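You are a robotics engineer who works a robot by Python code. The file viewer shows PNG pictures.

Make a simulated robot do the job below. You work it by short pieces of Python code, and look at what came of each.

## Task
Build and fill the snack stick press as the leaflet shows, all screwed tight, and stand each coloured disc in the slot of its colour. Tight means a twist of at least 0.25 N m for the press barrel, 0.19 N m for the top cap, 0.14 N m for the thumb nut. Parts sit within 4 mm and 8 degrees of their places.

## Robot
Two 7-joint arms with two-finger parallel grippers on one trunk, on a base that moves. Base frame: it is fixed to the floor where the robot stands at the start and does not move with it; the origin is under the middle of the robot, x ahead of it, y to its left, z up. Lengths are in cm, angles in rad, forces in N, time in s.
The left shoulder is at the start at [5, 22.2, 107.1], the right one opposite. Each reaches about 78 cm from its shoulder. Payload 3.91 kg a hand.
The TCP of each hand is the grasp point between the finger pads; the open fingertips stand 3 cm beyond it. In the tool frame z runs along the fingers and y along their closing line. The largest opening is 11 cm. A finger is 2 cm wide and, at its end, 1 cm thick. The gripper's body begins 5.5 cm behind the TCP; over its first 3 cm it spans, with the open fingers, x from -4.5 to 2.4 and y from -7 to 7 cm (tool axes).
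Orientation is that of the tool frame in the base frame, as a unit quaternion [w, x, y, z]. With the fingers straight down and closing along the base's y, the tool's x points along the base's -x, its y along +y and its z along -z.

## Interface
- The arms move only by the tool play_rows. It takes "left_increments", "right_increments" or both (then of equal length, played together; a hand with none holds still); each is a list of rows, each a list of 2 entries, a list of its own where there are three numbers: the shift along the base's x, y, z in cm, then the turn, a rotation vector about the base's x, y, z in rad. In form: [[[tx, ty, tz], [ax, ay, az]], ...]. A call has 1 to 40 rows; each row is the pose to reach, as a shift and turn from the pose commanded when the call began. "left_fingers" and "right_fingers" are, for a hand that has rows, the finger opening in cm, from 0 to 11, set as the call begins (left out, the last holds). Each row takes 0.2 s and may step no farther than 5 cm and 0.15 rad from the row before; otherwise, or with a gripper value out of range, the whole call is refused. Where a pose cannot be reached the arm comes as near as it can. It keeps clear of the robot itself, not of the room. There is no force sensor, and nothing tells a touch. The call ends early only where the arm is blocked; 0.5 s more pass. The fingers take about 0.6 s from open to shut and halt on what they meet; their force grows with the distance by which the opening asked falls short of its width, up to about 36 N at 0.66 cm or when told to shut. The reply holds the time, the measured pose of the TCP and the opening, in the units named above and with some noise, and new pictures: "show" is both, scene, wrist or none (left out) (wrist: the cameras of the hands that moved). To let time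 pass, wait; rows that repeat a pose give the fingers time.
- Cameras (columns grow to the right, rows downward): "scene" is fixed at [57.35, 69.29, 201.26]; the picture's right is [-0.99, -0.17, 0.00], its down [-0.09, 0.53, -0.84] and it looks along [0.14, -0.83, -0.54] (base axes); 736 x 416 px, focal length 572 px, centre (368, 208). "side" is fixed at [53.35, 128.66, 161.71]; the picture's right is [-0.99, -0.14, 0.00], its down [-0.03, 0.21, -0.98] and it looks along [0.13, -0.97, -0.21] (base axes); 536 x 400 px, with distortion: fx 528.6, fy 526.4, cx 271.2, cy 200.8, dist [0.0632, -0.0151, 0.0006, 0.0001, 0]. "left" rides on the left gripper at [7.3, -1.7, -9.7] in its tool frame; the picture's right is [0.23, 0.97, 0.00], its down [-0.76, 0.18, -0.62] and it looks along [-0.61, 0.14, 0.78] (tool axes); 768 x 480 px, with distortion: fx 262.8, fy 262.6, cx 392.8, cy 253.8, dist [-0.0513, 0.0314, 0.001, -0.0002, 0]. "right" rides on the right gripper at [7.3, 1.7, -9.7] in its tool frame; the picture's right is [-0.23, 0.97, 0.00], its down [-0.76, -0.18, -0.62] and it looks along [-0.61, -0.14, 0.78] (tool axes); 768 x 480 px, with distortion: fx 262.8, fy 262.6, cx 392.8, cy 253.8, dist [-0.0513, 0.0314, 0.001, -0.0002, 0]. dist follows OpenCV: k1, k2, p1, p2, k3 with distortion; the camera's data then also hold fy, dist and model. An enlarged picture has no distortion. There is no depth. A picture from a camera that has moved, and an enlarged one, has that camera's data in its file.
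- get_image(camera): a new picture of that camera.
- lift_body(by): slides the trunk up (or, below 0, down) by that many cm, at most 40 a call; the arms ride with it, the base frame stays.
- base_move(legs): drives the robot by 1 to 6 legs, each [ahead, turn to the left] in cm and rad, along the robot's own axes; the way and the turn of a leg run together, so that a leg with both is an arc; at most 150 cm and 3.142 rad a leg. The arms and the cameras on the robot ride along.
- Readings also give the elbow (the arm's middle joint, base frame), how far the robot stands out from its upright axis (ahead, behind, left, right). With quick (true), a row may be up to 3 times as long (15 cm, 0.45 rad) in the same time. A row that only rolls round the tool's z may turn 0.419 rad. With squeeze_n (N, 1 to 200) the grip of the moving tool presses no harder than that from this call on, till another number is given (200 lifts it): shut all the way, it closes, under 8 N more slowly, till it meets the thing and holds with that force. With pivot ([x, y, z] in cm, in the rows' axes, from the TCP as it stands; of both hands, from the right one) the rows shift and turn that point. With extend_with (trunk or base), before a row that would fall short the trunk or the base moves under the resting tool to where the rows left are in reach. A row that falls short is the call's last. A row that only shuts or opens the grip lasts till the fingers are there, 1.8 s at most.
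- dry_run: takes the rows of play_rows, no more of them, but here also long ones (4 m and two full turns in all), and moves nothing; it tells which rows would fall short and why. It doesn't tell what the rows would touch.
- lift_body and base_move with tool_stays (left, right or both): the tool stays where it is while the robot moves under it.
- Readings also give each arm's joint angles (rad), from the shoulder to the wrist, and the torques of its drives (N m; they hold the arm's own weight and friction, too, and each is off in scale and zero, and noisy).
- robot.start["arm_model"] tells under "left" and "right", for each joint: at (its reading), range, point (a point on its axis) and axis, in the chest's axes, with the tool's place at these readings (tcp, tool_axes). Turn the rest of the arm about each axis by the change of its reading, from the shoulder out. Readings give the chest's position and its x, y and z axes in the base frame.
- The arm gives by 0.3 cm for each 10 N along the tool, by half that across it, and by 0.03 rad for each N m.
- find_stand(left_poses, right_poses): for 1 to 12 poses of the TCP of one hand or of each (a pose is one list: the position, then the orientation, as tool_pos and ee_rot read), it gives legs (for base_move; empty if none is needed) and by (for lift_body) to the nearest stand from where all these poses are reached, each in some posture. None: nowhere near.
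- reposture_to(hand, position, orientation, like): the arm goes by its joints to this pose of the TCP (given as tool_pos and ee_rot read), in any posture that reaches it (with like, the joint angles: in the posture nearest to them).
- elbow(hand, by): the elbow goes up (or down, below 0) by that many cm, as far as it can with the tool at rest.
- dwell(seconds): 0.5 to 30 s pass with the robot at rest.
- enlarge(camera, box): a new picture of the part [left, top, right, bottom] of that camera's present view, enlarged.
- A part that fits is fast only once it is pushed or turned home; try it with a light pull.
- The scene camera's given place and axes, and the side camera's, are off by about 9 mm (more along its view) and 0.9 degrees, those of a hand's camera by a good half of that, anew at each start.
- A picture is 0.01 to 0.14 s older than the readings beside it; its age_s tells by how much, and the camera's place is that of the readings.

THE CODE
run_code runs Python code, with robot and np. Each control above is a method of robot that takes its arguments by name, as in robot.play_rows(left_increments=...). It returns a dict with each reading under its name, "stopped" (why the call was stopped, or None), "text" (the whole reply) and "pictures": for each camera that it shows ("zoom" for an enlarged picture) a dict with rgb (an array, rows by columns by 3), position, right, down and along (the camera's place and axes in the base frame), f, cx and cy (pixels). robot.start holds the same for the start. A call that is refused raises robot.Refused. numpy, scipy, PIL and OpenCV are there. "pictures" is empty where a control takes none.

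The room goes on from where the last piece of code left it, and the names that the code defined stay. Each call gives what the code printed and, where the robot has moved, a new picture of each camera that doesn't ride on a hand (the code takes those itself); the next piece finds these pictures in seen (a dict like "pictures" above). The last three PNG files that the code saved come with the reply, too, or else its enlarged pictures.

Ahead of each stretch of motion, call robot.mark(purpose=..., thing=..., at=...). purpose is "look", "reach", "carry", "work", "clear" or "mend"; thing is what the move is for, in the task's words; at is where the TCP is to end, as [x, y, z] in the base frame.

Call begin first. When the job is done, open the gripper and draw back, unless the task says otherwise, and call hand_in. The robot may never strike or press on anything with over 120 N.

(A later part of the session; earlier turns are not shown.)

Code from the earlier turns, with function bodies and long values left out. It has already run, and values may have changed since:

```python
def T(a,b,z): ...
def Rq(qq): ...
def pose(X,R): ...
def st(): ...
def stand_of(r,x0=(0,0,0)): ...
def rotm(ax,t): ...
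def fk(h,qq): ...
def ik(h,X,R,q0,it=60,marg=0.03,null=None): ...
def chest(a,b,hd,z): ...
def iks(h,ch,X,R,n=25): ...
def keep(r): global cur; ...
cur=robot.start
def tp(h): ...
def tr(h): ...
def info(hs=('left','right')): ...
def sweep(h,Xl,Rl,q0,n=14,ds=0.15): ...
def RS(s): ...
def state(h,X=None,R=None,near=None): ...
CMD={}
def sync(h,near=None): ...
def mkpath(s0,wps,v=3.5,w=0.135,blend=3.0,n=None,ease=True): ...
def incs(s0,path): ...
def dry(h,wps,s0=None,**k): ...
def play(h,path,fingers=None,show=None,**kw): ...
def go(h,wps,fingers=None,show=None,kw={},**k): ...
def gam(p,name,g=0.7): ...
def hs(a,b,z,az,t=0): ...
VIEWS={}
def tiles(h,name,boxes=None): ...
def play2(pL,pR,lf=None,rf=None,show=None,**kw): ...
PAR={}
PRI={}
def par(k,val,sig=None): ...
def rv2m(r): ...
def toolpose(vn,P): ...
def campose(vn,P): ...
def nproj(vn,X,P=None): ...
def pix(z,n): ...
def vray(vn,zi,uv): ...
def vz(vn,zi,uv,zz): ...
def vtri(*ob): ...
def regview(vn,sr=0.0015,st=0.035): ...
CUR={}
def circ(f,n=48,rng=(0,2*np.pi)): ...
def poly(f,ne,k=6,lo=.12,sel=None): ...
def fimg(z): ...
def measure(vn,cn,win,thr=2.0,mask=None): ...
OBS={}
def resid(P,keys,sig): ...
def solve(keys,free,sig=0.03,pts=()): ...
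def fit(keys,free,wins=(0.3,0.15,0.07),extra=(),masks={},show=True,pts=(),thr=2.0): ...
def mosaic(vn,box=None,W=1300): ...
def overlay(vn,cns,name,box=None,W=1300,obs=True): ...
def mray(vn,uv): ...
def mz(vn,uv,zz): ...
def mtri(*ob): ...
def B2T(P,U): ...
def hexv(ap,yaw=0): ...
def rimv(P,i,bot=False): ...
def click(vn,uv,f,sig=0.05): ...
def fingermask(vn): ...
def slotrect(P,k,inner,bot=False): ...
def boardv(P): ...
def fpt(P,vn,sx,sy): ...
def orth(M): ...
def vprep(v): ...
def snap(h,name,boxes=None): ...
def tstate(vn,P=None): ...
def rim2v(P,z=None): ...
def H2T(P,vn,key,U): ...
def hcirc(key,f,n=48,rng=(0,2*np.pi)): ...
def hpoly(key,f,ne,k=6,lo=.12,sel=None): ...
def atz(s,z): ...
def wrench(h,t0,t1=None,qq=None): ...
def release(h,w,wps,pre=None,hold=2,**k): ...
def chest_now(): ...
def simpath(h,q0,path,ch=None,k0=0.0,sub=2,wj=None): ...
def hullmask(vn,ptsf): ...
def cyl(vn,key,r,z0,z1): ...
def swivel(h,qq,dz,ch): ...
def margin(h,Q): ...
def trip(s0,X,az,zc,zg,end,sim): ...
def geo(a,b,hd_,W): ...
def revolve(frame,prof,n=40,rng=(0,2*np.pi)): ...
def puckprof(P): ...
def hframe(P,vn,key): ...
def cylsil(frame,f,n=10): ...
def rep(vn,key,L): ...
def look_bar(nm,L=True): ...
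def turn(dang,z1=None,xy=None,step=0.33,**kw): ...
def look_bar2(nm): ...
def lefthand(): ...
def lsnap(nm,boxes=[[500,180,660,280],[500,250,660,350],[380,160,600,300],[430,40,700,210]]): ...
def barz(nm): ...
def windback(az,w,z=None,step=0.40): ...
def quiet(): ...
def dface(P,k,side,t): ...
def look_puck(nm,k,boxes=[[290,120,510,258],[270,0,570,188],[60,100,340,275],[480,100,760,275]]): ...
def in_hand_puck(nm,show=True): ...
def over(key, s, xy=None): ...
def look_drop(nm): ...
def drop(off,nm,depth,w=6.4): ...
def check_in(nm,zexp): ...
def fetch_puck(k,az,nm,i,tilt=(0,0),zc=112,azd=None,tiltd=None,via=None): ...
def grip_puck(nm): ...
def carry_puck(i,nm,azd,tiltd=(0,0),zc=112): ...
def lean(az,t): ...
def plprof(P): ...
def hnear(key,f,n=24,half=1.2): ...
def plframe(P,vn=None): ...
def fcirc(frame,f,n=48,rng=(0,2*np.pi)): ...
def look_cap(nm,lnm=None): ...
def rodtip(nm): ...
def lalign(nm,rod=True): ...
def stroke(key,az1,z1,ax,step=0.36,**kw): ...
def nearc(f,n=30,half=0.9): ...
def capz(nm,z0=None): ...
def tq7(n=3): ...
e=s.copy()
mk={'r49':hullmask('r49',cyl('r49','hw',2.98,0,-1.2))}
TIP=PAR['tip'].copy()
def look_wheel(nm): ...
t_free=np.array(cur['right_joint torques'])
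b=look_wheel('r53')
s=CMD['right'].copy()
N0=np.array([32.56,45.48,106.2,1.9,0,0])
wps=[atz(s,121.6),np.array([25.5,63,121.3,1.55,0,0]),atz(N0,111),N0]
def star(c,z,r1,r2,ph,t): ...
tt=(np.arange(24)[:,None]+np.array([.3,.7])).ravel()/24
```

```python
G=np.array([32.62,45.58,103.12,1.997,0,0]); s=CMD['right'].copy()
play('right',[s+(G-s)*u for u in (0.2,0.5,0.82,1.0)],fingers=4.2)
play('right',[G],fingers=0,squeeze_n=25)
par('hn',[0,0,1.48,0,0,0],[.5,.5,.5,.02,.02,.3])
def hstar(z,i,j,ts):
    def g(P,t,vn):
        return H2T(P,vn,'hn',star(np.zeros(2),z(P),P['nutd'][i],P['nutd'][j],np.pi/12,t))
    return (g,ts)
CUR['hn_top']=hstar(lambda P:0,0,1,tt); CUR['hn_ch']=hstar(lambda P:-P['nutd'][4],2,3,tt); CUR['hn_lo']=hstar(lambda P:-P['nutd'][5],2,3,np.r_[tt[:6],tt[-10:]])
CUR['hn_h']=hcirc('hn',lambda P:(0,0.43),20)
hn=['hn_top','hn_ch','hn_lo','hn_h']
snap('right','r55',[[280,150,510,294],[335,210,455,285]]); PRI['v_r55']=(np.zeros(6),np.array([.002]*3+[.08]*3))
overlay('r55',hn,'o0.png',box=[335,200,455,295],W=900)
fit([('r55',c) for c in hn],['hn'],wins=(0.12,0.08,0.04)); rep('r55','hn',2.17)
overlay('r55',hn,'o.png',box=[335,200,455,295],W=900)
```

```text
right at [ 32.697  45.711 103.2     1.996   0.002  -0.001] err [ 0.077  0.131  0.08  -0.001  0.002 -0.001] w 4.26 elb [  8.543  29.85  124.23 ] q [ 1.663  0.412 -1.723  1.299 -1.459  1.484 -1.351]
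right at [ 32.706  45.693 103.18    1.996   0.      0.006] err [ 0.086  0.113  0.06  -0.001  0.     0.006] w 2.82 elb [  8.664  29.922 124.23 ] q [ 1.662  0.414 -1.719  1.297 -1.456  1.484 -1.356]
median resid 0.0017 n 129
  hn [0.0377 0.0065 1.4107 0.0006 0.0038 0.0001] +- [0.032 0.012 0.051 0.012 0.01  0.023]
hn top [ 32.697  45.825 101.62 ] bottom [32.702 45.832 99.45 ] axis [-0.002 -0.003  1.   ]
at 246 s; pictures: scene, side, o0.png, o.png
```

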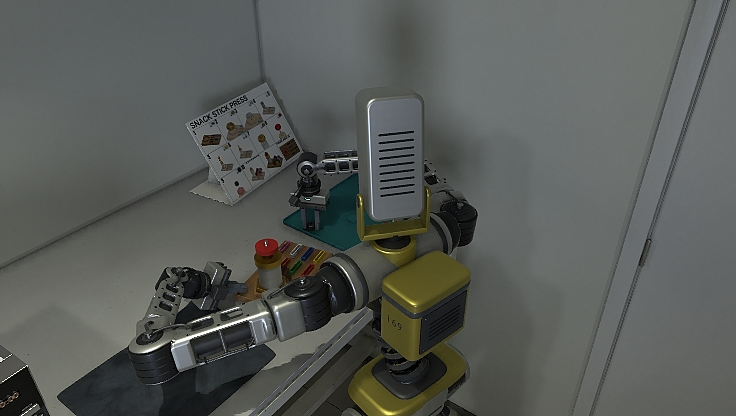

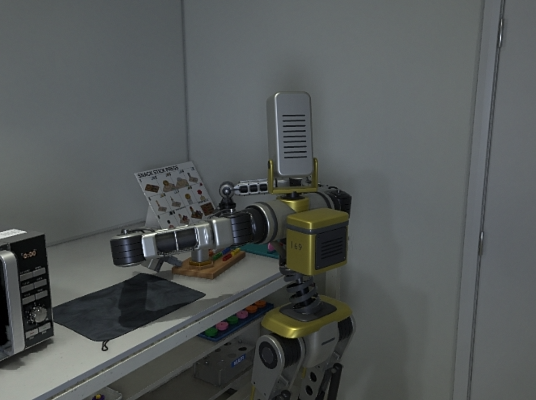

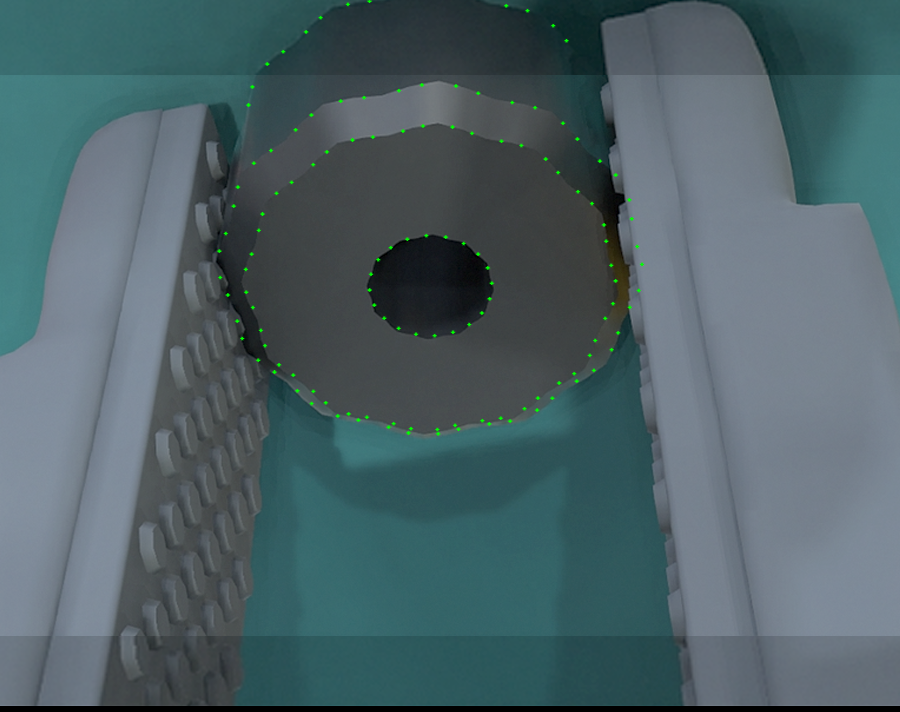

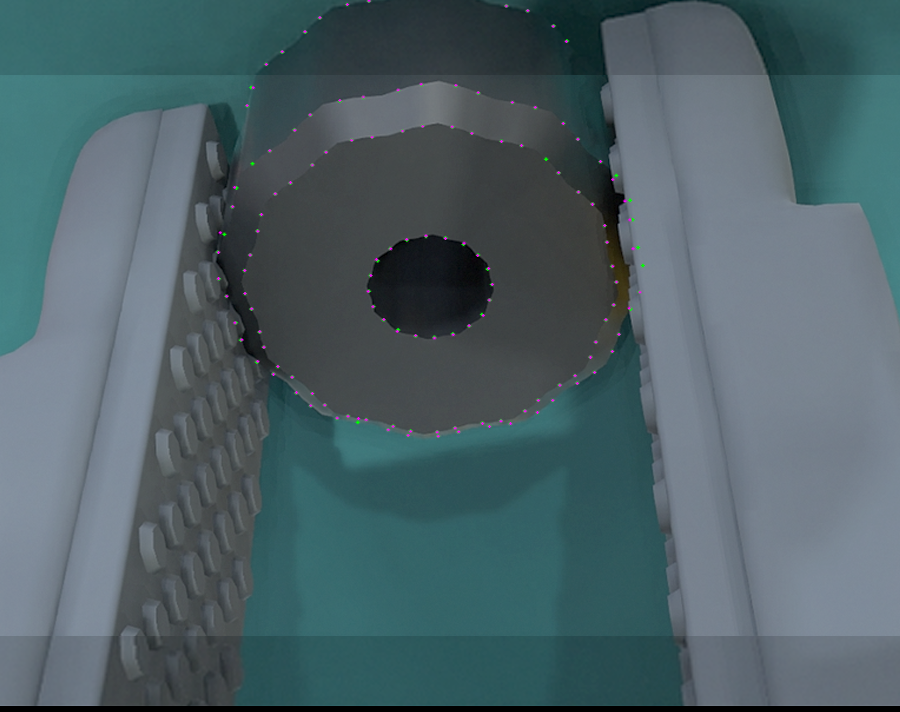

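```python
robot.mark(purpose='carry',thing='thumb nut',at=T(21.37,74.36,119.9).tolist())
A=np.array([21.37,74.36,124.6,4.1,0,0])
wps=[np.r_[atz(G,108)[:3],2.15,0,0],np.array([26,62,122.5,3.3,0,0]),A]
P=mkpath(CMD['right'],wps); Q=simpath('right',np.array(cur['right_joint angles']),P); print(len(P),np.round(Q[-1],2),np.round(Q[:,6].min(),2)); 
play('right',P)
snap('right','r56',[[280,120,510,264],[335,200,455,275],[355,160,435,210]]); PRI['v_r56']=(np.zeros(6),np.array([.002]*3+[.1]*3))
fit([('r56',c) for c in hn],['hn'],wins=(0.1,0.04)); rep('r56','hn',2.17)
par('whT',[21.41,74.45,115.44],[.3,.3,.05]); CUR['whT']=circ(lambda P:np.r_[P['whT'],2.895],60)
overlay('r56',hn+['capT','whT','tip'],'o.png',box=[290,110,500,290])
```

```text
17 [  2.01  -0.24  -1.32   1.12  -1.23   1.87  -2.87  10.56  49.16 134.59   0.  ] -2.87
right at [ 21.43   74.381 124.66    4.099  -0.     -0.006] err [ 0.06   0.021  0.06  -0.001 -0.    -0.006] w 2.82 elb [ 10.266  49.381 135.13 ] q [ 2.039 -0.241 -1.365  1.105 -1.192  1.845 -2.885]
median resid 0.002 n 128
  hn [ 0.0269  0.0045  1.4234 -0.0003  0.0053  0.0018] +- [0.032 0.012 0.051 0.012 0.01  0.023]
hn top [ 21.533  74.392 123.218] bottom [ 21.536  74.389 121.048] axis [-0.001  0.001  1.   ]
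at 250 s; pictures: scene, side, o.png
```

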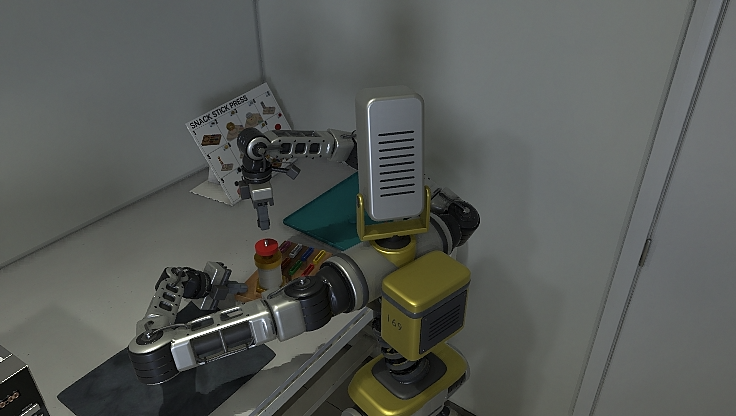

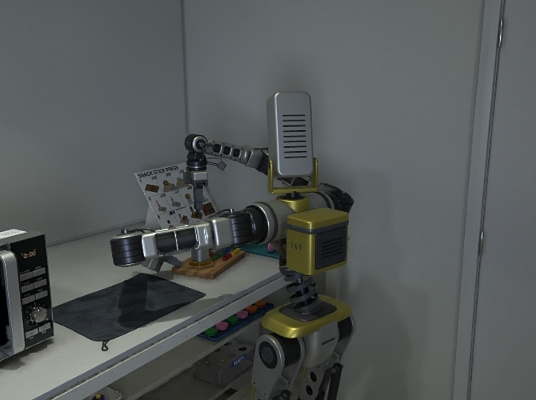

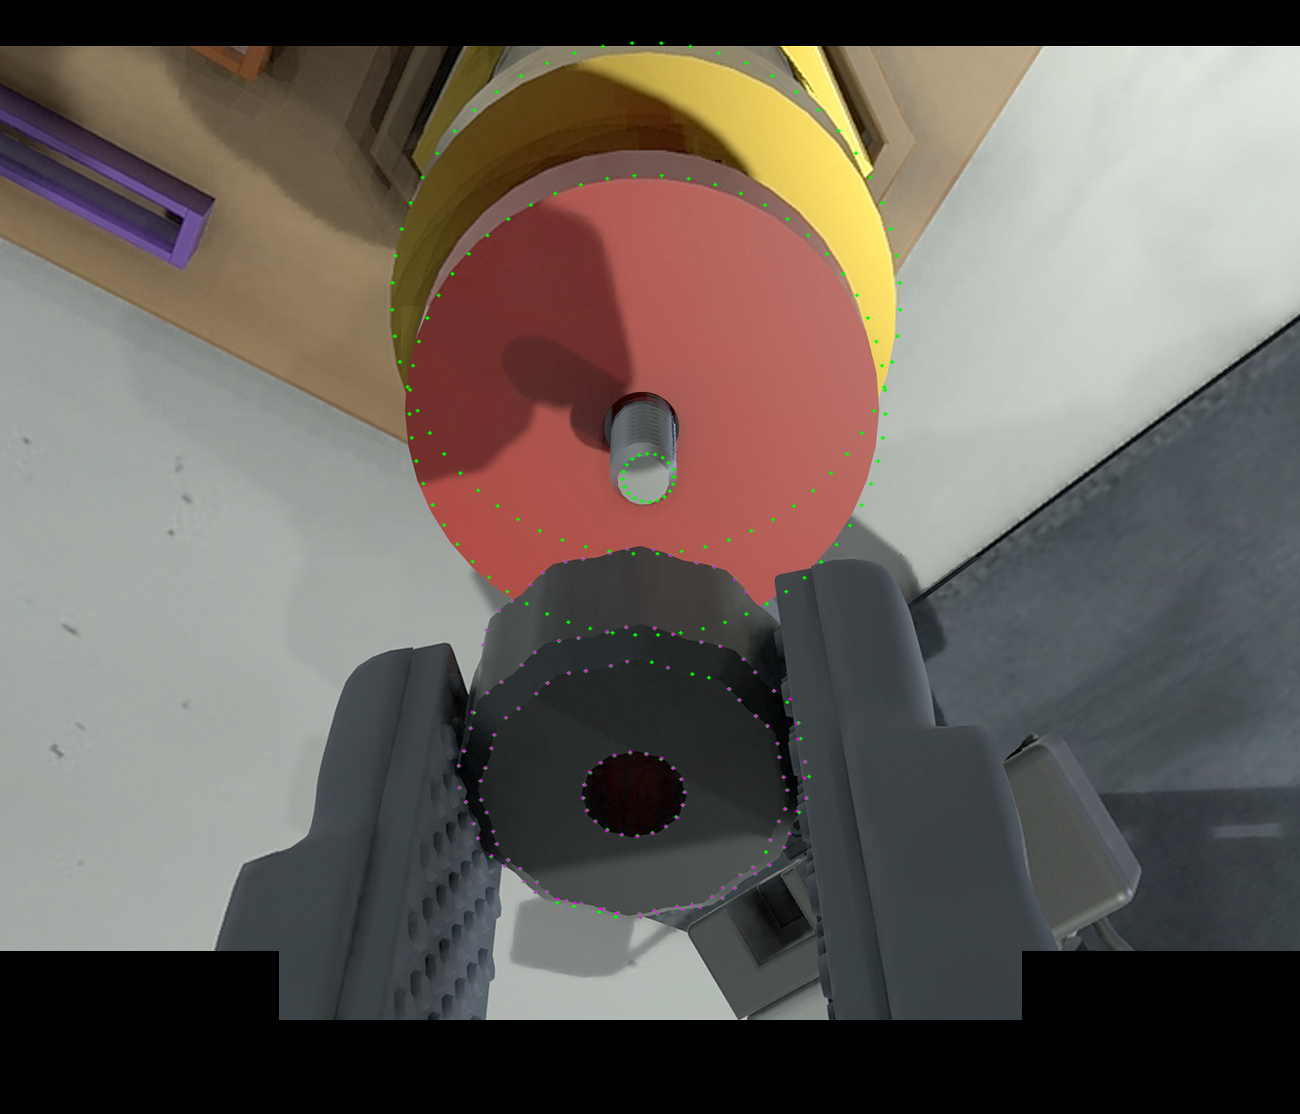

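```python
def nutmask(nm): return hullmask(nm,cyl(nm,'hn',1.62,0,-1.62))
mk={'r56':nutmask('r56'),('r56','capT'):nutmask('r56')|hullmask('r56',np.vstack([np.c_[21.41+3*np.cos(np.linspace(0,6.28,30)),74.45+3*np.sin(np.linspace(0,6.28,30)),np.full(30,z)] for z in (114.2,115.45)]))}
fit([('r56','capT'),('r56','s0_purple')],['v_r56'],wins=(0.2,0.1,0.04),masks=mk)
fit([('r56','whT')],['whT'],wins=(0.2,0.1,0.04),masks=mk)
rodtip('r56'); TIP=PAR['tip'].copy()
b,ax=rep('r56','hn',2.17); print(b-TIP,tstate('r56')-CMD['right'])
s=CMD['right'].copy(); e=s.copy(); e[:2]+=np.clip(TIP[:2]-b[:2],-.2,.2); e[2]+=TIP[2]+0.33-b[2]
play('right',[s+(e-s)*u for u in (0.35,0.8,1)])
def look_nut(nm,wheel=True):
    snap('right',nm,[[280,130,510,274],[335,200,455,275]]); PRI['v_'+nm]=(np.zeros(6),np.array([.002]*3+[.15]*3))
    fit([(nm,c) for c in hn],['hn'],wins=(0.1,0.04),show=False)
    fit([(nm,'whT')],['v_'+nm],wins=(0.25,0.12,0.05),masks={nm:nutmask(nm)})
    b,ax=rep(nm,'hn',2.17); print('hn',PAR['hn'],'off tip',b-TIP,tstate(nm)); return b
b=look_nut('r57')
overlay('r57',hn+['capT','whT','tip'],'o.png',box=[290,130,500,290],W=1000)
```

```text
Traceback (most recent call last):
  File "code129", line 2, in <module>
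    mk={'r56':nutmask('r56'),('r56','capT'):nutmask('r56')|hullmask('r56',np.vstack([np.c_[21.41+3*np.cos(np.linspace(0,6.28,30)),74.45+3*np.sin(np.linspace(0,6.28,30)),np.full(30,z)] for z in (114.2,115.45)]))}
                                            ~~~~~~~~~~~~~~^~~~~~~~~~~~~~~~~~~~~~~~~~~~~~~~~~~~~~~~~~~~~~~~~~~~~~~~~~~~~~~~~~~~~~~~~~~~~~~~~~~~~~~~~~~~~~~~~~~~~~~~~~~~~~~~~~~~~~~~~~~~~~~~~~~~~~~~~~~~~~~~~~~~~~~~
TypeError: unsupported operand type(s) for |: 'function' and 'function'
at 250 s; pictures: none, as the robot has not moved
```

```python
def wcyl(c,r,z0,z1):
    th=np.linspace(0,2*np.pi,32); return np.vstack([np.c_[c[0]+r*np.cos(th),c[1]+r*np.sin(th),z+0*th] for z in (z0,z1)])
def both(*ms): return lambda n,X: np.all([m(n,X) for m in ms],0)
mk={'r56':nutmask('r56'),('r56','capT'):both(nutmask('r56'),hullmask('r56',wcyl([21.41,74.45],3.0,114.2,115.45)))}
fit([('r56','capT'),('r56','s0_purple')],['v_r56'],wins=(0.2,0.1,0.04),masks=mk)
fit([('r56','whT')],['whT'],wins=(0.2,0.1,0.04),masks=mk)
rodtip('r56'); TIP=PAR['tip'].copy()
b,ax=rep('r56','hn',2.17); print(b-TIP,tstate('r56')-CMD['right'])
s=CMD['right'].copy(); e=s.copy(); e[:2]+=np.clip(TIP[:2]-b[:2],-.2,.2); e[2]+=TIP[2]+0.33-b[2]
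play('right',[s+(e-s)*u for u in (0.35,0.8,1)])
def look_nut(nm,wheel=True):
    snap('right',nm,[[280,130,510,274],[335,200,455,275]]); PRI['v_'+nm]=(np.zeros(6),np.array([.002]*3+[.15]*3))
    fit([(nm,c) for c in hn],['hn'],wins=(0.1,0.04),show=False)
    fit([(nm,'whT')],['v_'+nm],wins=(0.25,0.12,0.05),masks={nm:nutmask(nm)})
    b,ax=rep(nm,'hn',2.17); print('hn',PAR['hn'],'off tip',b-TIP,tstate(nm)); return b
b=look_nut('r57')
overlay('r57',hn+['capT','whT','tip'],'o.png',box=[290,130,500,290],W=1000)
```

```text
median resid 0.0055 n 45
  v_r56 [-0.0004 -0.      0.0004 -0.1146 -0.0473  0.0317] +- [0.002 0.002 0.002 0.026 0.028 0.068]
median resid 0.0051 n 41
  whT [ 21.3732  74.3815 115.4254] +- [0.016 0.015 0.043]
median resid 0.0014 n 19
  tip [ 21.3725  74.4049 116.9198] +- [0.021 0.02  0.03 ]
hn top [ 21.419  74.344 123.25 ] bottom [ 21.422  74.34  121.08 ] axis [-0.001  0.002  1.   ]
[ 0.049 -0.065  4.16 ] [ 0.07   0.013  0.073 -0.002 -0.001 -0.006]
right at [ 21.389  74.506 120.8     4.099  -0.002  -0.004] err [ 0.069  0.081  0.03  -0.001 -0.002 -0.004] w 2.82 elb [ 11.001  48.34  133.77 ] q [ 1.981 -0.215 -1.424  1.211 -1.21   1.761 -2.84 ]
median resid 0.0026 n 28
  v_r57 [-0.0001  0.     -0.     -0.0317 -0.0615 -0.0143] +- [0.002 0.002 0.002 0.031 0.023 0.103]
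hn top [ 21.261  74.405 119.431] bottom [ 21.263  74.4   117.261] axis [-0.001  0.002  1.   ]
hn [ 0.035  0.006  1.412 -0.     0.004  0.002] off tip [-0.11  -0.005  0.341] [ 21.288  74.438 120.842   4.098  -0.001  -0.006]
at 251 s; pictures: scene, side, o.png
```

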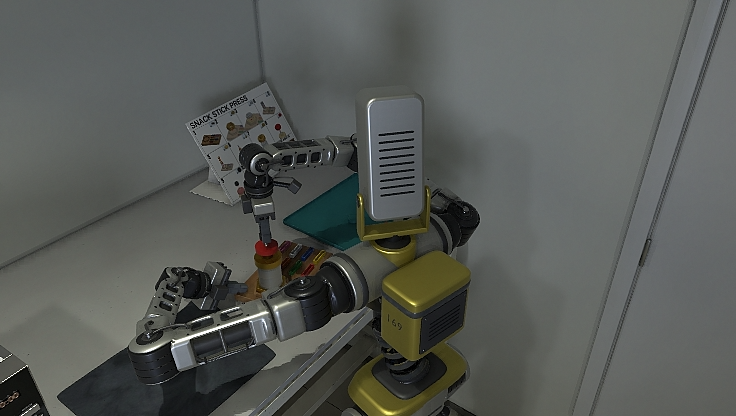

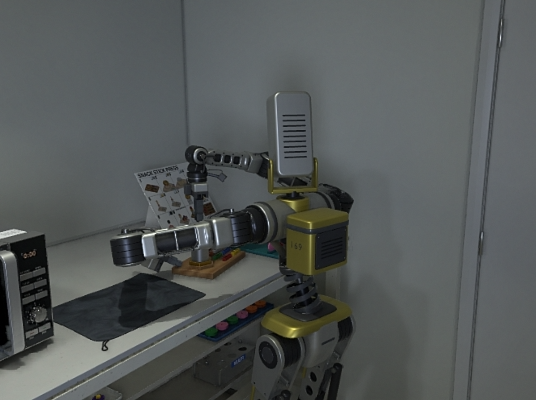

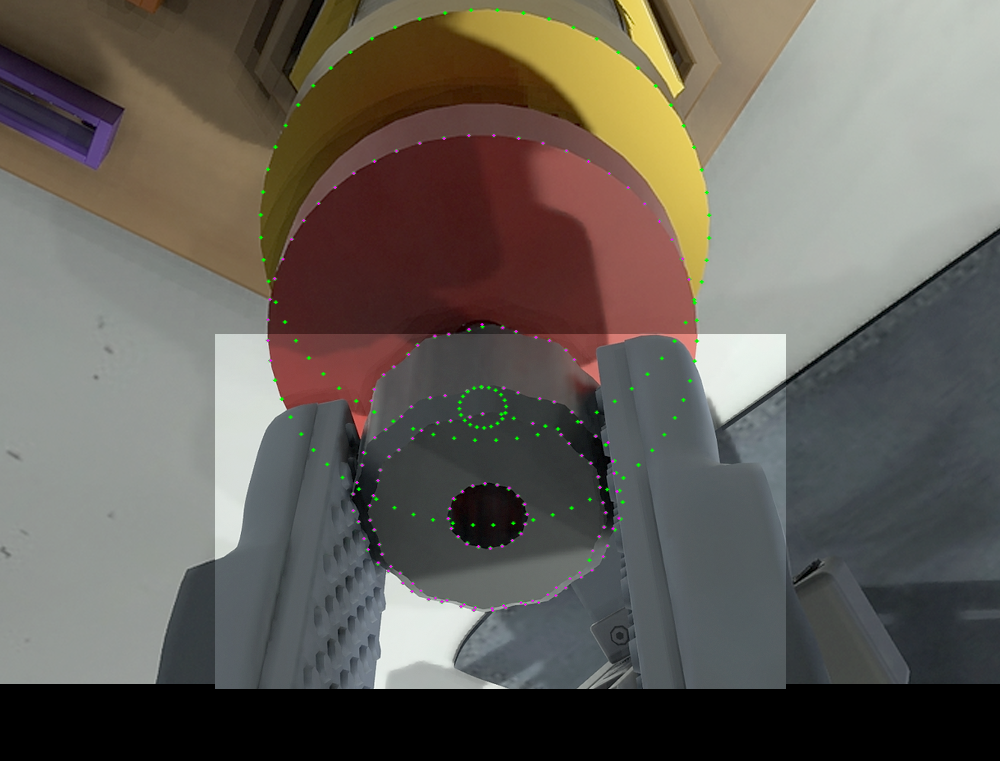

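```python
t_free=np.array(cur['right_joint torques'])
s=CMD['right'].copy()
play('right',[s+np.r_[d,0,0,0] for d in ([0.10,0,-0.1],[0.10,0,-0.5],[0.09,-0.01,-0.95])])
print(wrench('right',t_free)); b=look_nut('r58')
lsnap('l35',[[600,310,700,372]])
overlay('r58',hn+['capT','whT','tip'],'o.png',box=[290,130,500,290],W=1000)
overlay('l35',[],'o2.png',box=[600,310,700,372],W=800)
```

```text
right at [ 21.515  74.435 119.81    4.097  -0.003  -0.005] err [ 0.104  0.02  -0.01  -0.003 -0.003 -0.005] w 2.82 elb [ 11.282  48.134 133.5  ] q [ 1.962 -0.209 -1.438  1.227 -1.223  1.744 -2.836]
[-1.086 -0.498 -0.599  0.113 -0.253 -0.056]
median resid 0.0024 n 27
  v_r58 [-0.0001  0.      0.     -0.0409 -0.1518 -0.03  ] +- [0.002 0.002 0.002 0.031 0.025 0.106]
hn top [ 21.408  74.373 118.416] bottom [ 21.406  74.365 116.246] axis [0.001 0.004 1.   ]
hn [0.034 0.007 1.413 0.    0.004 0.   ] off tip [ 0.033 -0.04  -0.673] [ 21.438  74.406 119.829   4.097  -0.003  -0.007]
at 252 s; pictures: scene, side, o.png, o2.png
```

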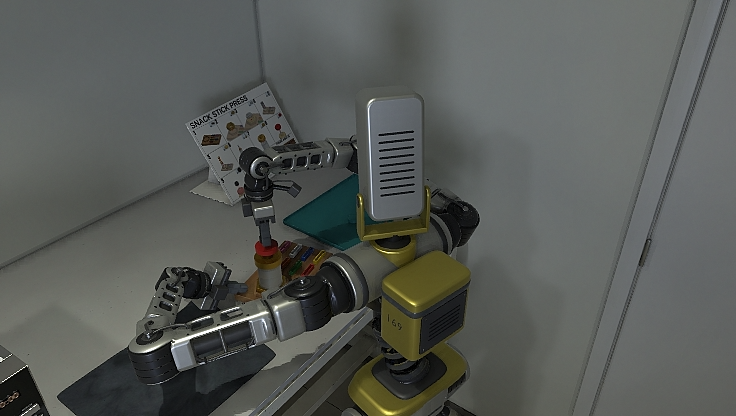

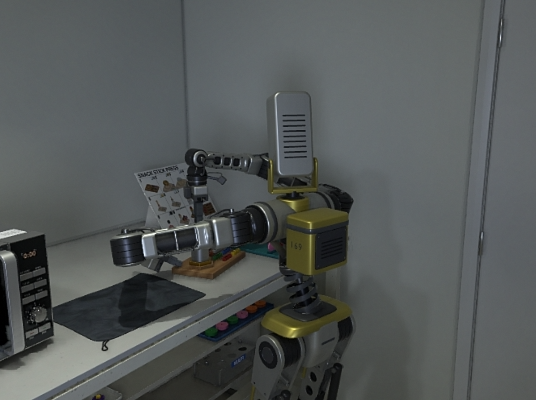

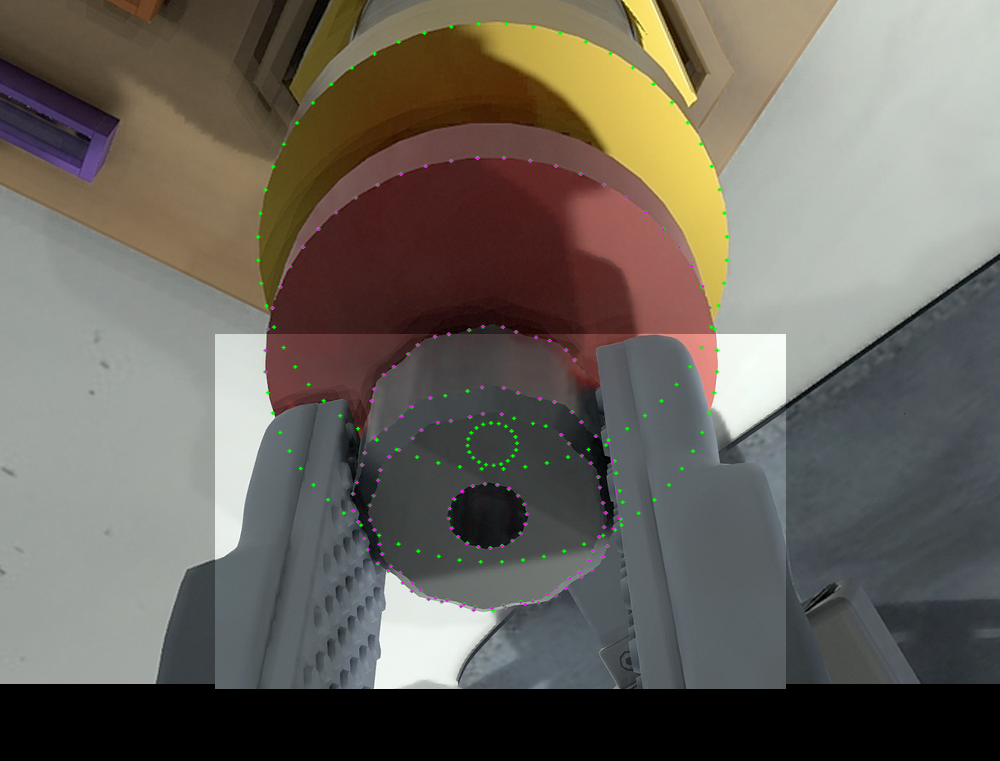

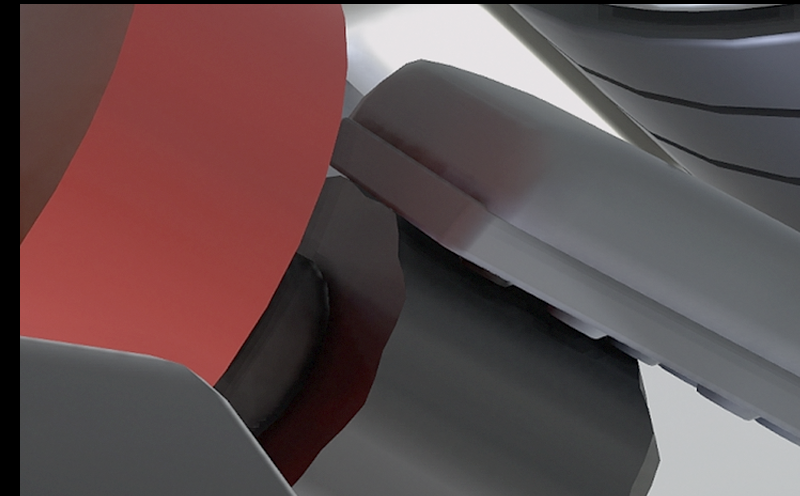

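```python
s=CMD['right'].copy()
play('right',[s+np.r_[d,0,0,0] for d in ([-0.01,0,-0.35],[-0.02,0,-0.7])])
print(wrench('right',t_free)); b=look_nut('r59')
lsnap('l36',[[600,310,700,372],[560,290,620,328]])
overlay('l36',[],'o2.png',box=[560,280,700,372],W=1000)
```

```text
right at [ 21.282  74.408 119.52    4.097  -0.     -0.006] err [-0.109 -0.007  0.4   -0.003 -0.    -0.006] w 2.82 elb [ 11.291  48.005 133.26 ] q [ 1.957 -0.209 -1.442  1.237 -1.227  1.737 -2.829]
[ 3.031  3.669 -7.624 -0.503  0.424  0.037]
median resid 0.0022 n 25
  v_r59 [-0.     -0.      0.      0.0677 -0.05    0.0296] +- [0.002 0.002 0.002 0.034 0.028 0.116]
hn top [ 21.356  74.394 118.091] bottom [ 21.36   74.386 115.921] axis [-0.002  0.004  1.   ]
hn [ 0.034  0.006  1.413 -0.     0.003  0.   ] off tip [-0.013 -0.019 -0.999] [ 21.382  74.428 119.504   4.095  -0.     -0.007]
at 252 s; pictures: scene, side, o2.png
```

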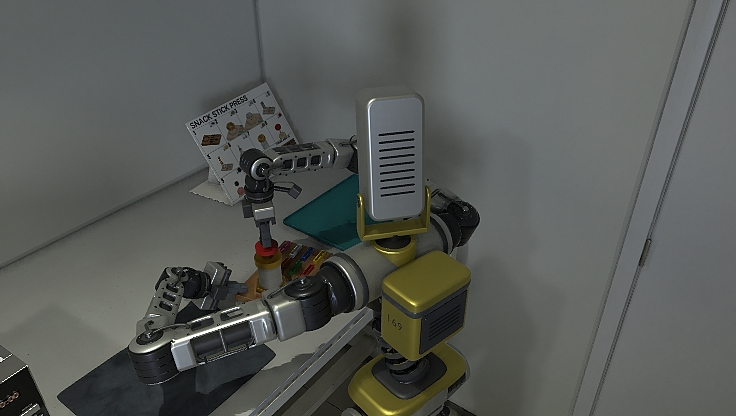

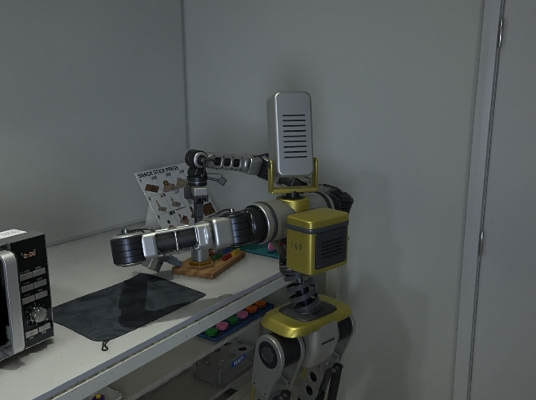

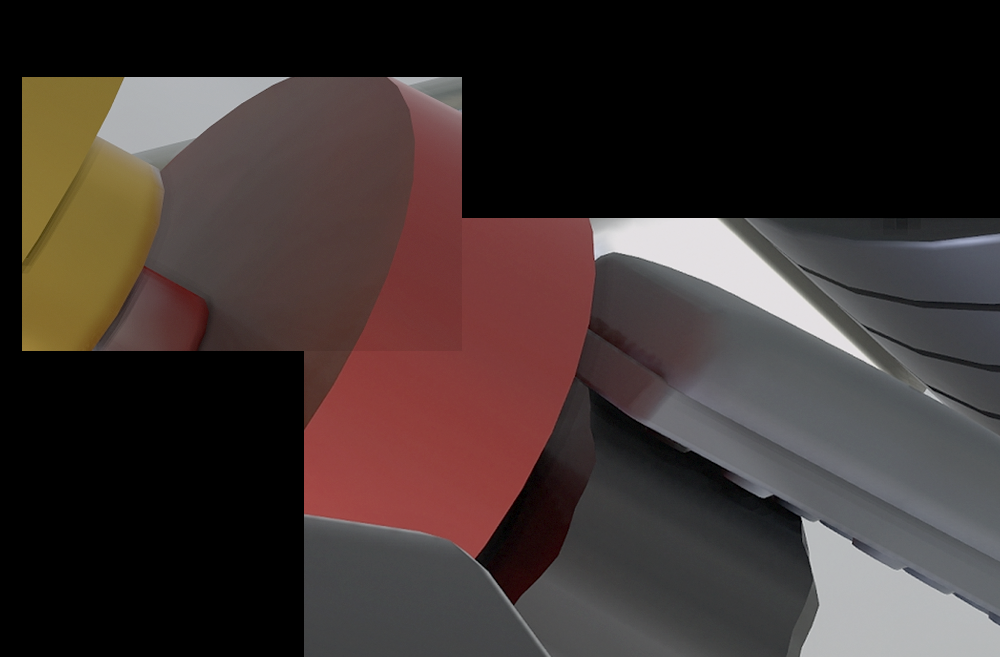

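```python
robot.mark(purpose='work',thing='thumb nut',at=T(21.35,74.33,118.9).tolist())
lsnap('l37',[[565,300,625,338]]); overlay('l37',[],'o1.png',box=[565,300,625,338],W=700)
print(CMD['right'])
stroke('hn',4.1-11*np.pi/6,119.0,np.array([21.31,74.30]),squeeze_n=20)
b=look_nut('r60')
lsnap('l38',[[565,300,625,338]]); overlay('l38',[],'o2.png',box=[565,300,625,338],W=700)
overlay('r60',hn+['capT','whT','tip'],'o.png',box=[290,130,500,290],W=1000)
```

```text
[ 21.391  74.415 119.12    4.1     0.      0.   ]
right at [ 21.412  74.506 119.39   -1.658   0.003  -0.002] err [ 0.092  0.173  0.39   0.002  0.003 -0.002] w 2.82 elb [  3.014  53.051 143.44 ] q [ 2.501 -0.314 -2.107  1.25  -0.415  1.318  2.555]
   tq [7.1, 5.03, 1.76, -2.42, 0.05, -0.18, 0.06] left [ 26.839  81.42  103.73 ]
median resid 0.0026 n 25
  v_r60 [ 0.     -0.     -0.      0.0358  0.087   0.0391] +- [0.002 0.002 0.002 0.025 0.036 0.114]
hn top [ 21.385  74.343 118.027] bottom [ 21.392  74.345 115.857] axis [-0.003 -0.001  1.   ]
hn [ 0.034  0.006  1.413 -0.     0.003 -0.001] off tip [ 0.02  -0.06  -1.063] [ 21.389  74.38  119.44   -1.661   0.003  -0.002]
at 256 s; pictures: scene, side, o1.png, o2.png, o.png
```

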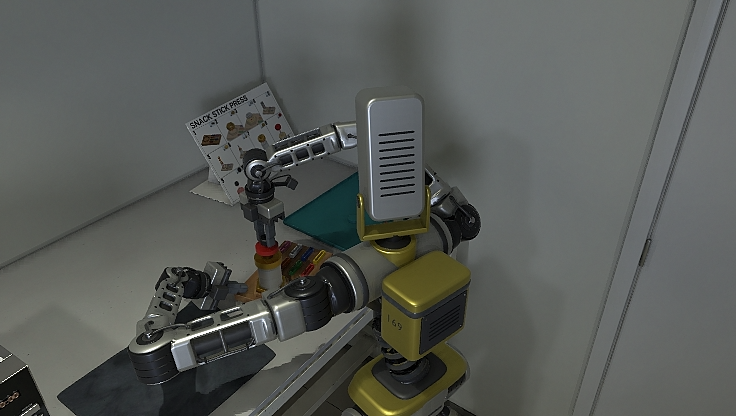

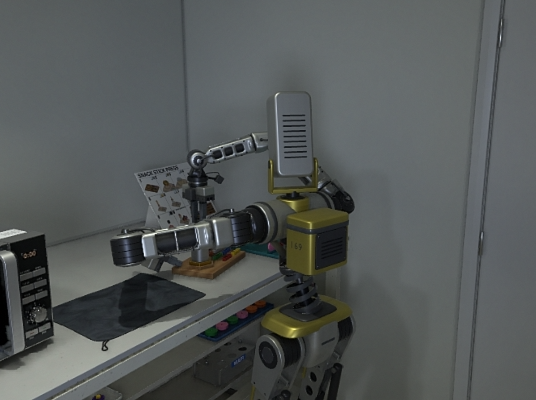

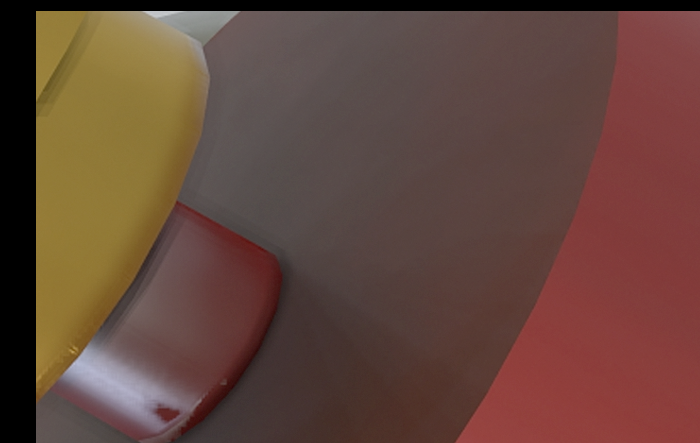

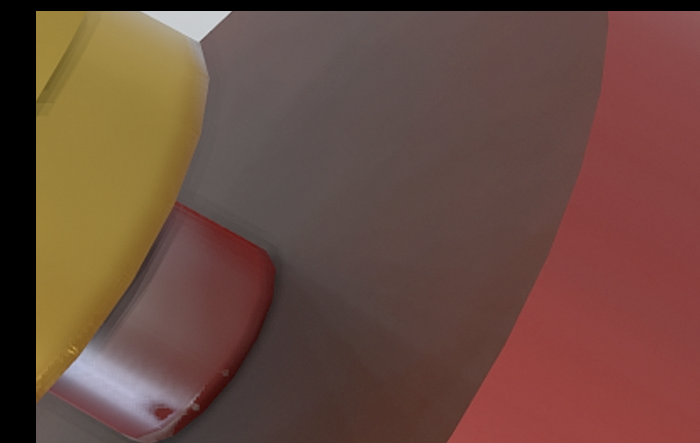

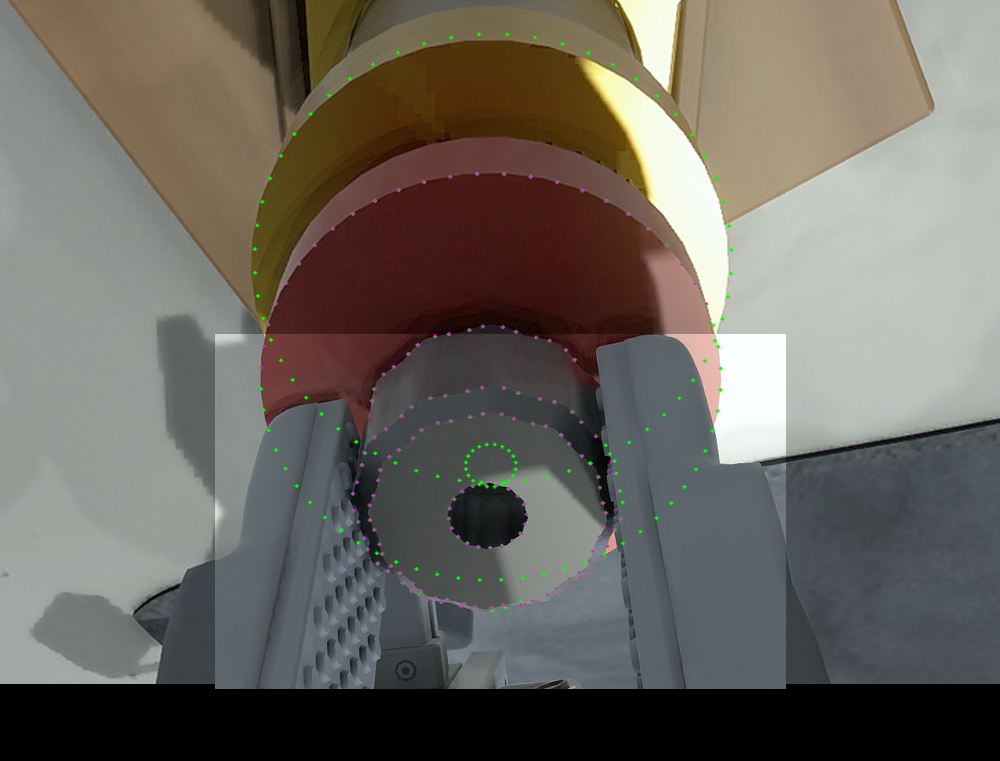

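```python
lsnap('l39',[[600,310,700,372],[560,290,620,328],[560,280,660,342]])
overlay('l36',[],'o1.png',box=[590,305,700,372],W=1000)
overlay('l39',[],'o2.png',box=[590,305,700,372],W=1000)
```

```text
at 256 s; pictures: o1.png, o2.png
```

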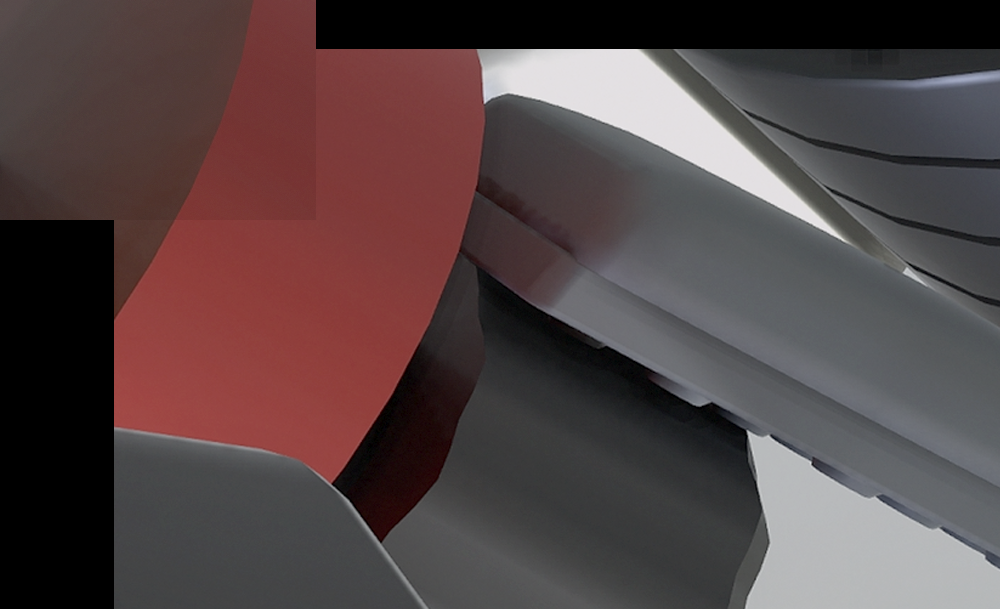

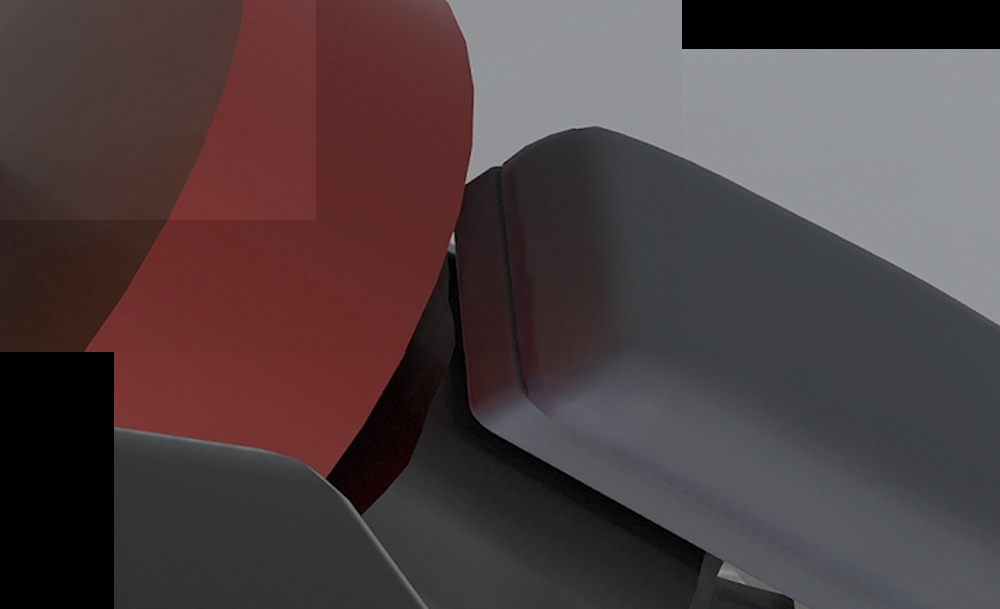

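```python
par('nutL',[21.37,74.38,117.98],[.03,.03,1]); par('nphL',[4.1+np.pi/12],[.2]); par('whL',[21.37,74.38,115.43],[.03,.03,1])
def starnear(P,t,vn,dz):
    c=campose(vn,P)[0]; a0=np.arctan2(c[1]-P['nutL'][1],c[0]-P['nutL'][0]); 
    return star(P['nutL'][:2],P['nutL'][2]-dz,P['nutd'][2],P['nutd'][3],P['nphL'][0],((a0-(4.1+np.pi/12))/(2*np.pi)+(t-0.5)*0.36)%1)
CUR['nL_lo']=(lambda P,t,vn:starnear(P,t,vn,P['nutd'][5]),(np.arange(40)+.5)/40); CUR['nL_ch']=(lambda P,t,vn:starnear(P,t,vn,P['nutd'][4]),(np.arange(40)+.5)/40)
CUR['wL_t']=nearc(lambda P:(*P['whL'],2.895),half=1.1); CUR['wL_b']=nearc(lambda P:(*(P['whL']-[0,0,1.187]),2.895),half=1.1)
def nutz(nm,z0=None,show=False):
    if nm not in VIEWS: lsnap(nm,[[600,310,700,372],[560,280,660,342]])
    if z0 is not None: PAR['nutL'][2]=z0
    fit([(nm,'wL_t'),(nm,'wL_b')],['whL'],wins=(0.15,0.08,0.04),show=False,thr=3)
    fit([(nm,'nL_lo'),(nm,'nL_ch')],['nutL','nphL'],wins=(0.12,0.08,0.04),show=False,thr=2)
    print(nm,'wheel',PAR['whL'],'nut',PAR['nutL'],PAR['nphL'],'gap',round(PAR['nutL'][2]-2.17-PAR['whL'][2],3),[len(OBS[(nm,c)]) for c in ('wL_t','wL_b','nL_lo','nL_ch')])
    if show: overlay(nm,['wL_t','wL_b','nL_lo','nL_ch'],show,box=[560,280,700,372],W=1000)
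nutz('l36',118.09,'o1.png')
windback(4.1,4.1,z=119.35)
nutz('l40',117.97,'o2.png')
s=CMD['right'].copy(); s[:2]=[21.35,74.34]
play('right',[s],fingers=0,squeeze_n=20)
stroke('hc0',4.1-11*np.pi/6,118.85,np.array([21.33,74.32]),squeeze_n=20)
```

```text
l36 wheel [ 21.37   74.382 115.407] nut [ 21.37   74.383 118.02 ] [4.362] gap 0.442 [14, 14, 25, 16]
right at [ 21.398  74.555 119.43    4.107  -0.003  -0.003] err [ 0.079  0.222  0.08   0.007 -0.003 -0.003] w 4.12 elb [ 12.101  48.22  131.39 ] q [ 1.892 -0.216 -1.361  1.243 -1.311  1.799 -2.817]
l40 wheel [ 21.364  74.386 115.395] nut [ 21.369  74.384 117.904] [4.366] gap 0.339 [16, 16, 24, 18]
right at [ 21.506  74.408 119.44    4.101   0.003  -0.003] err [ 0.156  0.068  0.09   0.001  0.003 -0.003] w 2.85 elb [ 11.895  48.273 131.29 ] q [ 1.892 -0.215 -1.365  1.244 -1.312  1.796 -2.812]
right at [ 21.443  74.444 119.39   -1.665   0.003  -0.002] err [ 0.113  0.124  0.54  -0.005  0.003 -0.002] w 2.85 elb [  3.6   52.26 143.54] q [ 2.478 -0.302 -2.084  1.25  -0.45   1.325  2.578]
   tq [6.67, 4.38, 1.48, -2.91, 0.19, 0.17, 0.1] left [ 26.839  81.42  103.73 ]
at 265 s; pictures: scene, side, o1.png, o2.png
```

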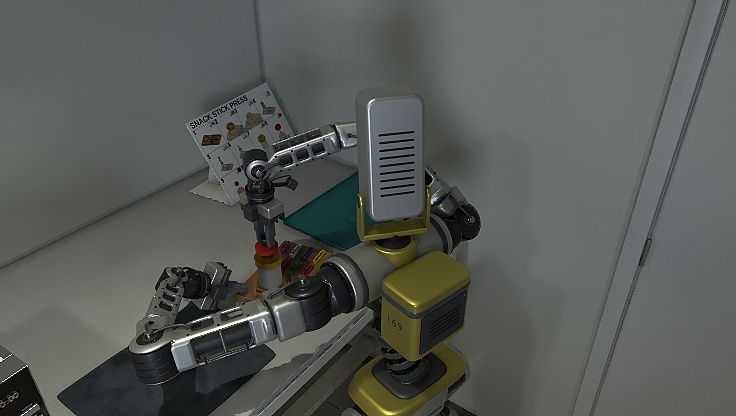

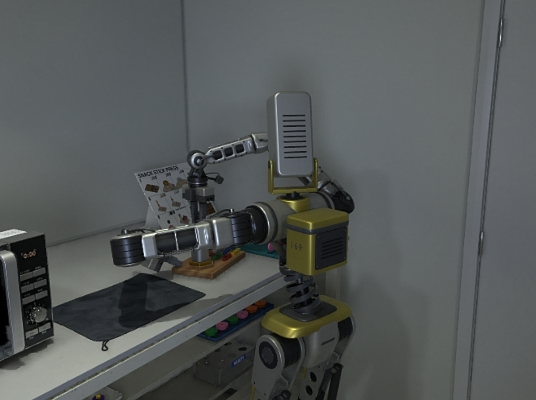

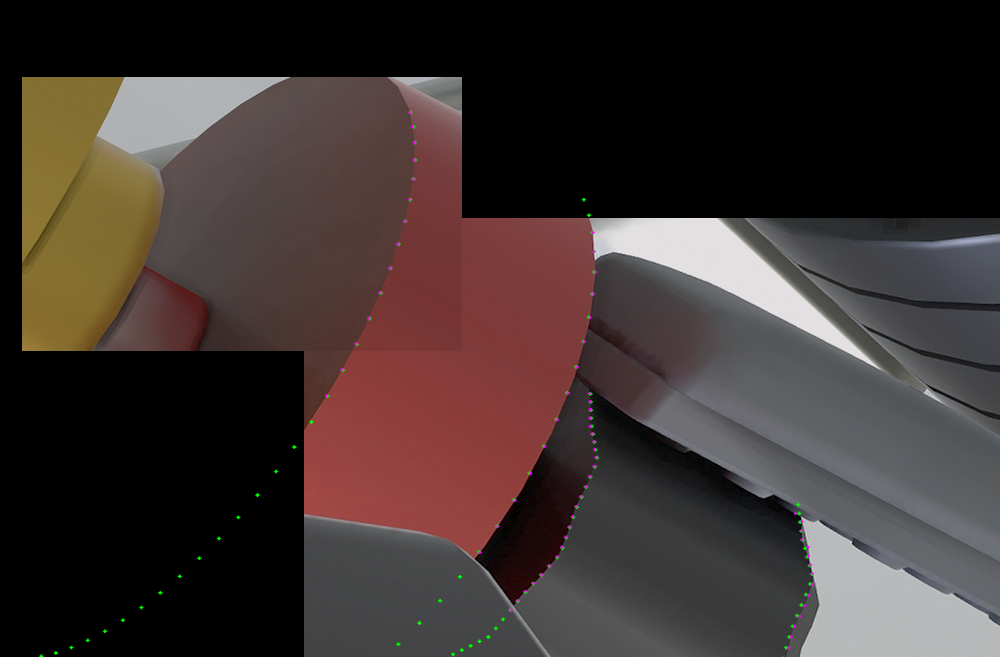

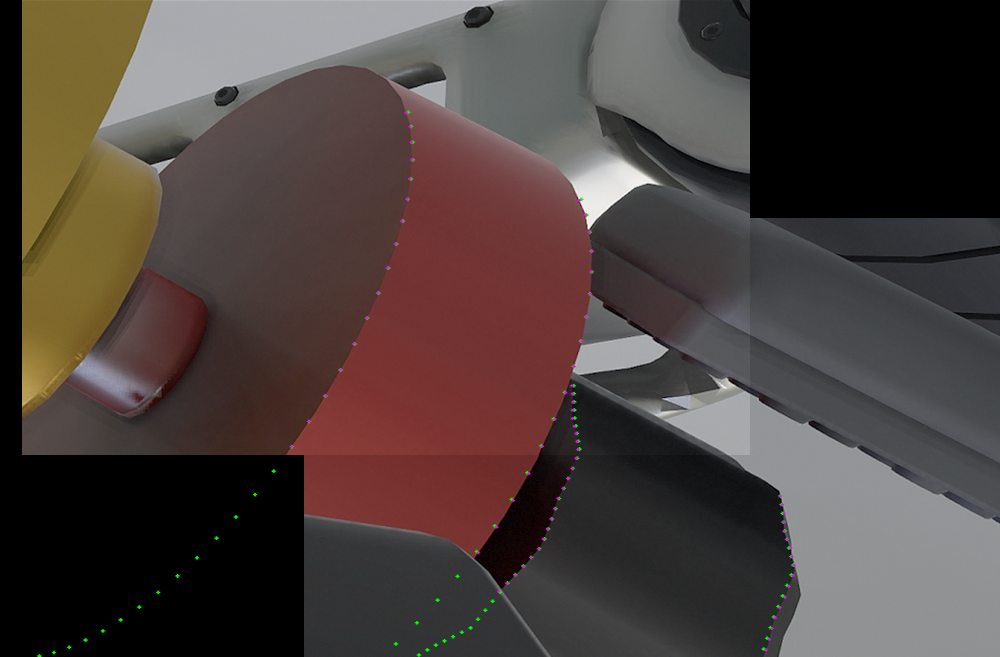

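```python
windback(4.1,4.1,z=119.25)
nutz('l41',117.80,'o2.png')
```

```text
right at [ 21.389  74.484 119.27    4.105   0.002   0.001] err [0.059 0.164 0.02  0.005 0.002 0.001] w 4.13 elb [ 12.096  48.005 131.41 ] q [ 1.88  -0.213 -1.358  1.25  -1.323  1.798 -2.81 ]
l41 wheel [ 21.361  74.388 115.375] nut [ 21.375  74.377 117.775] [4.268] gap 0.23 [15, 16, 20, 21]
at 269 s; pictures: scene, side, o2.png
```

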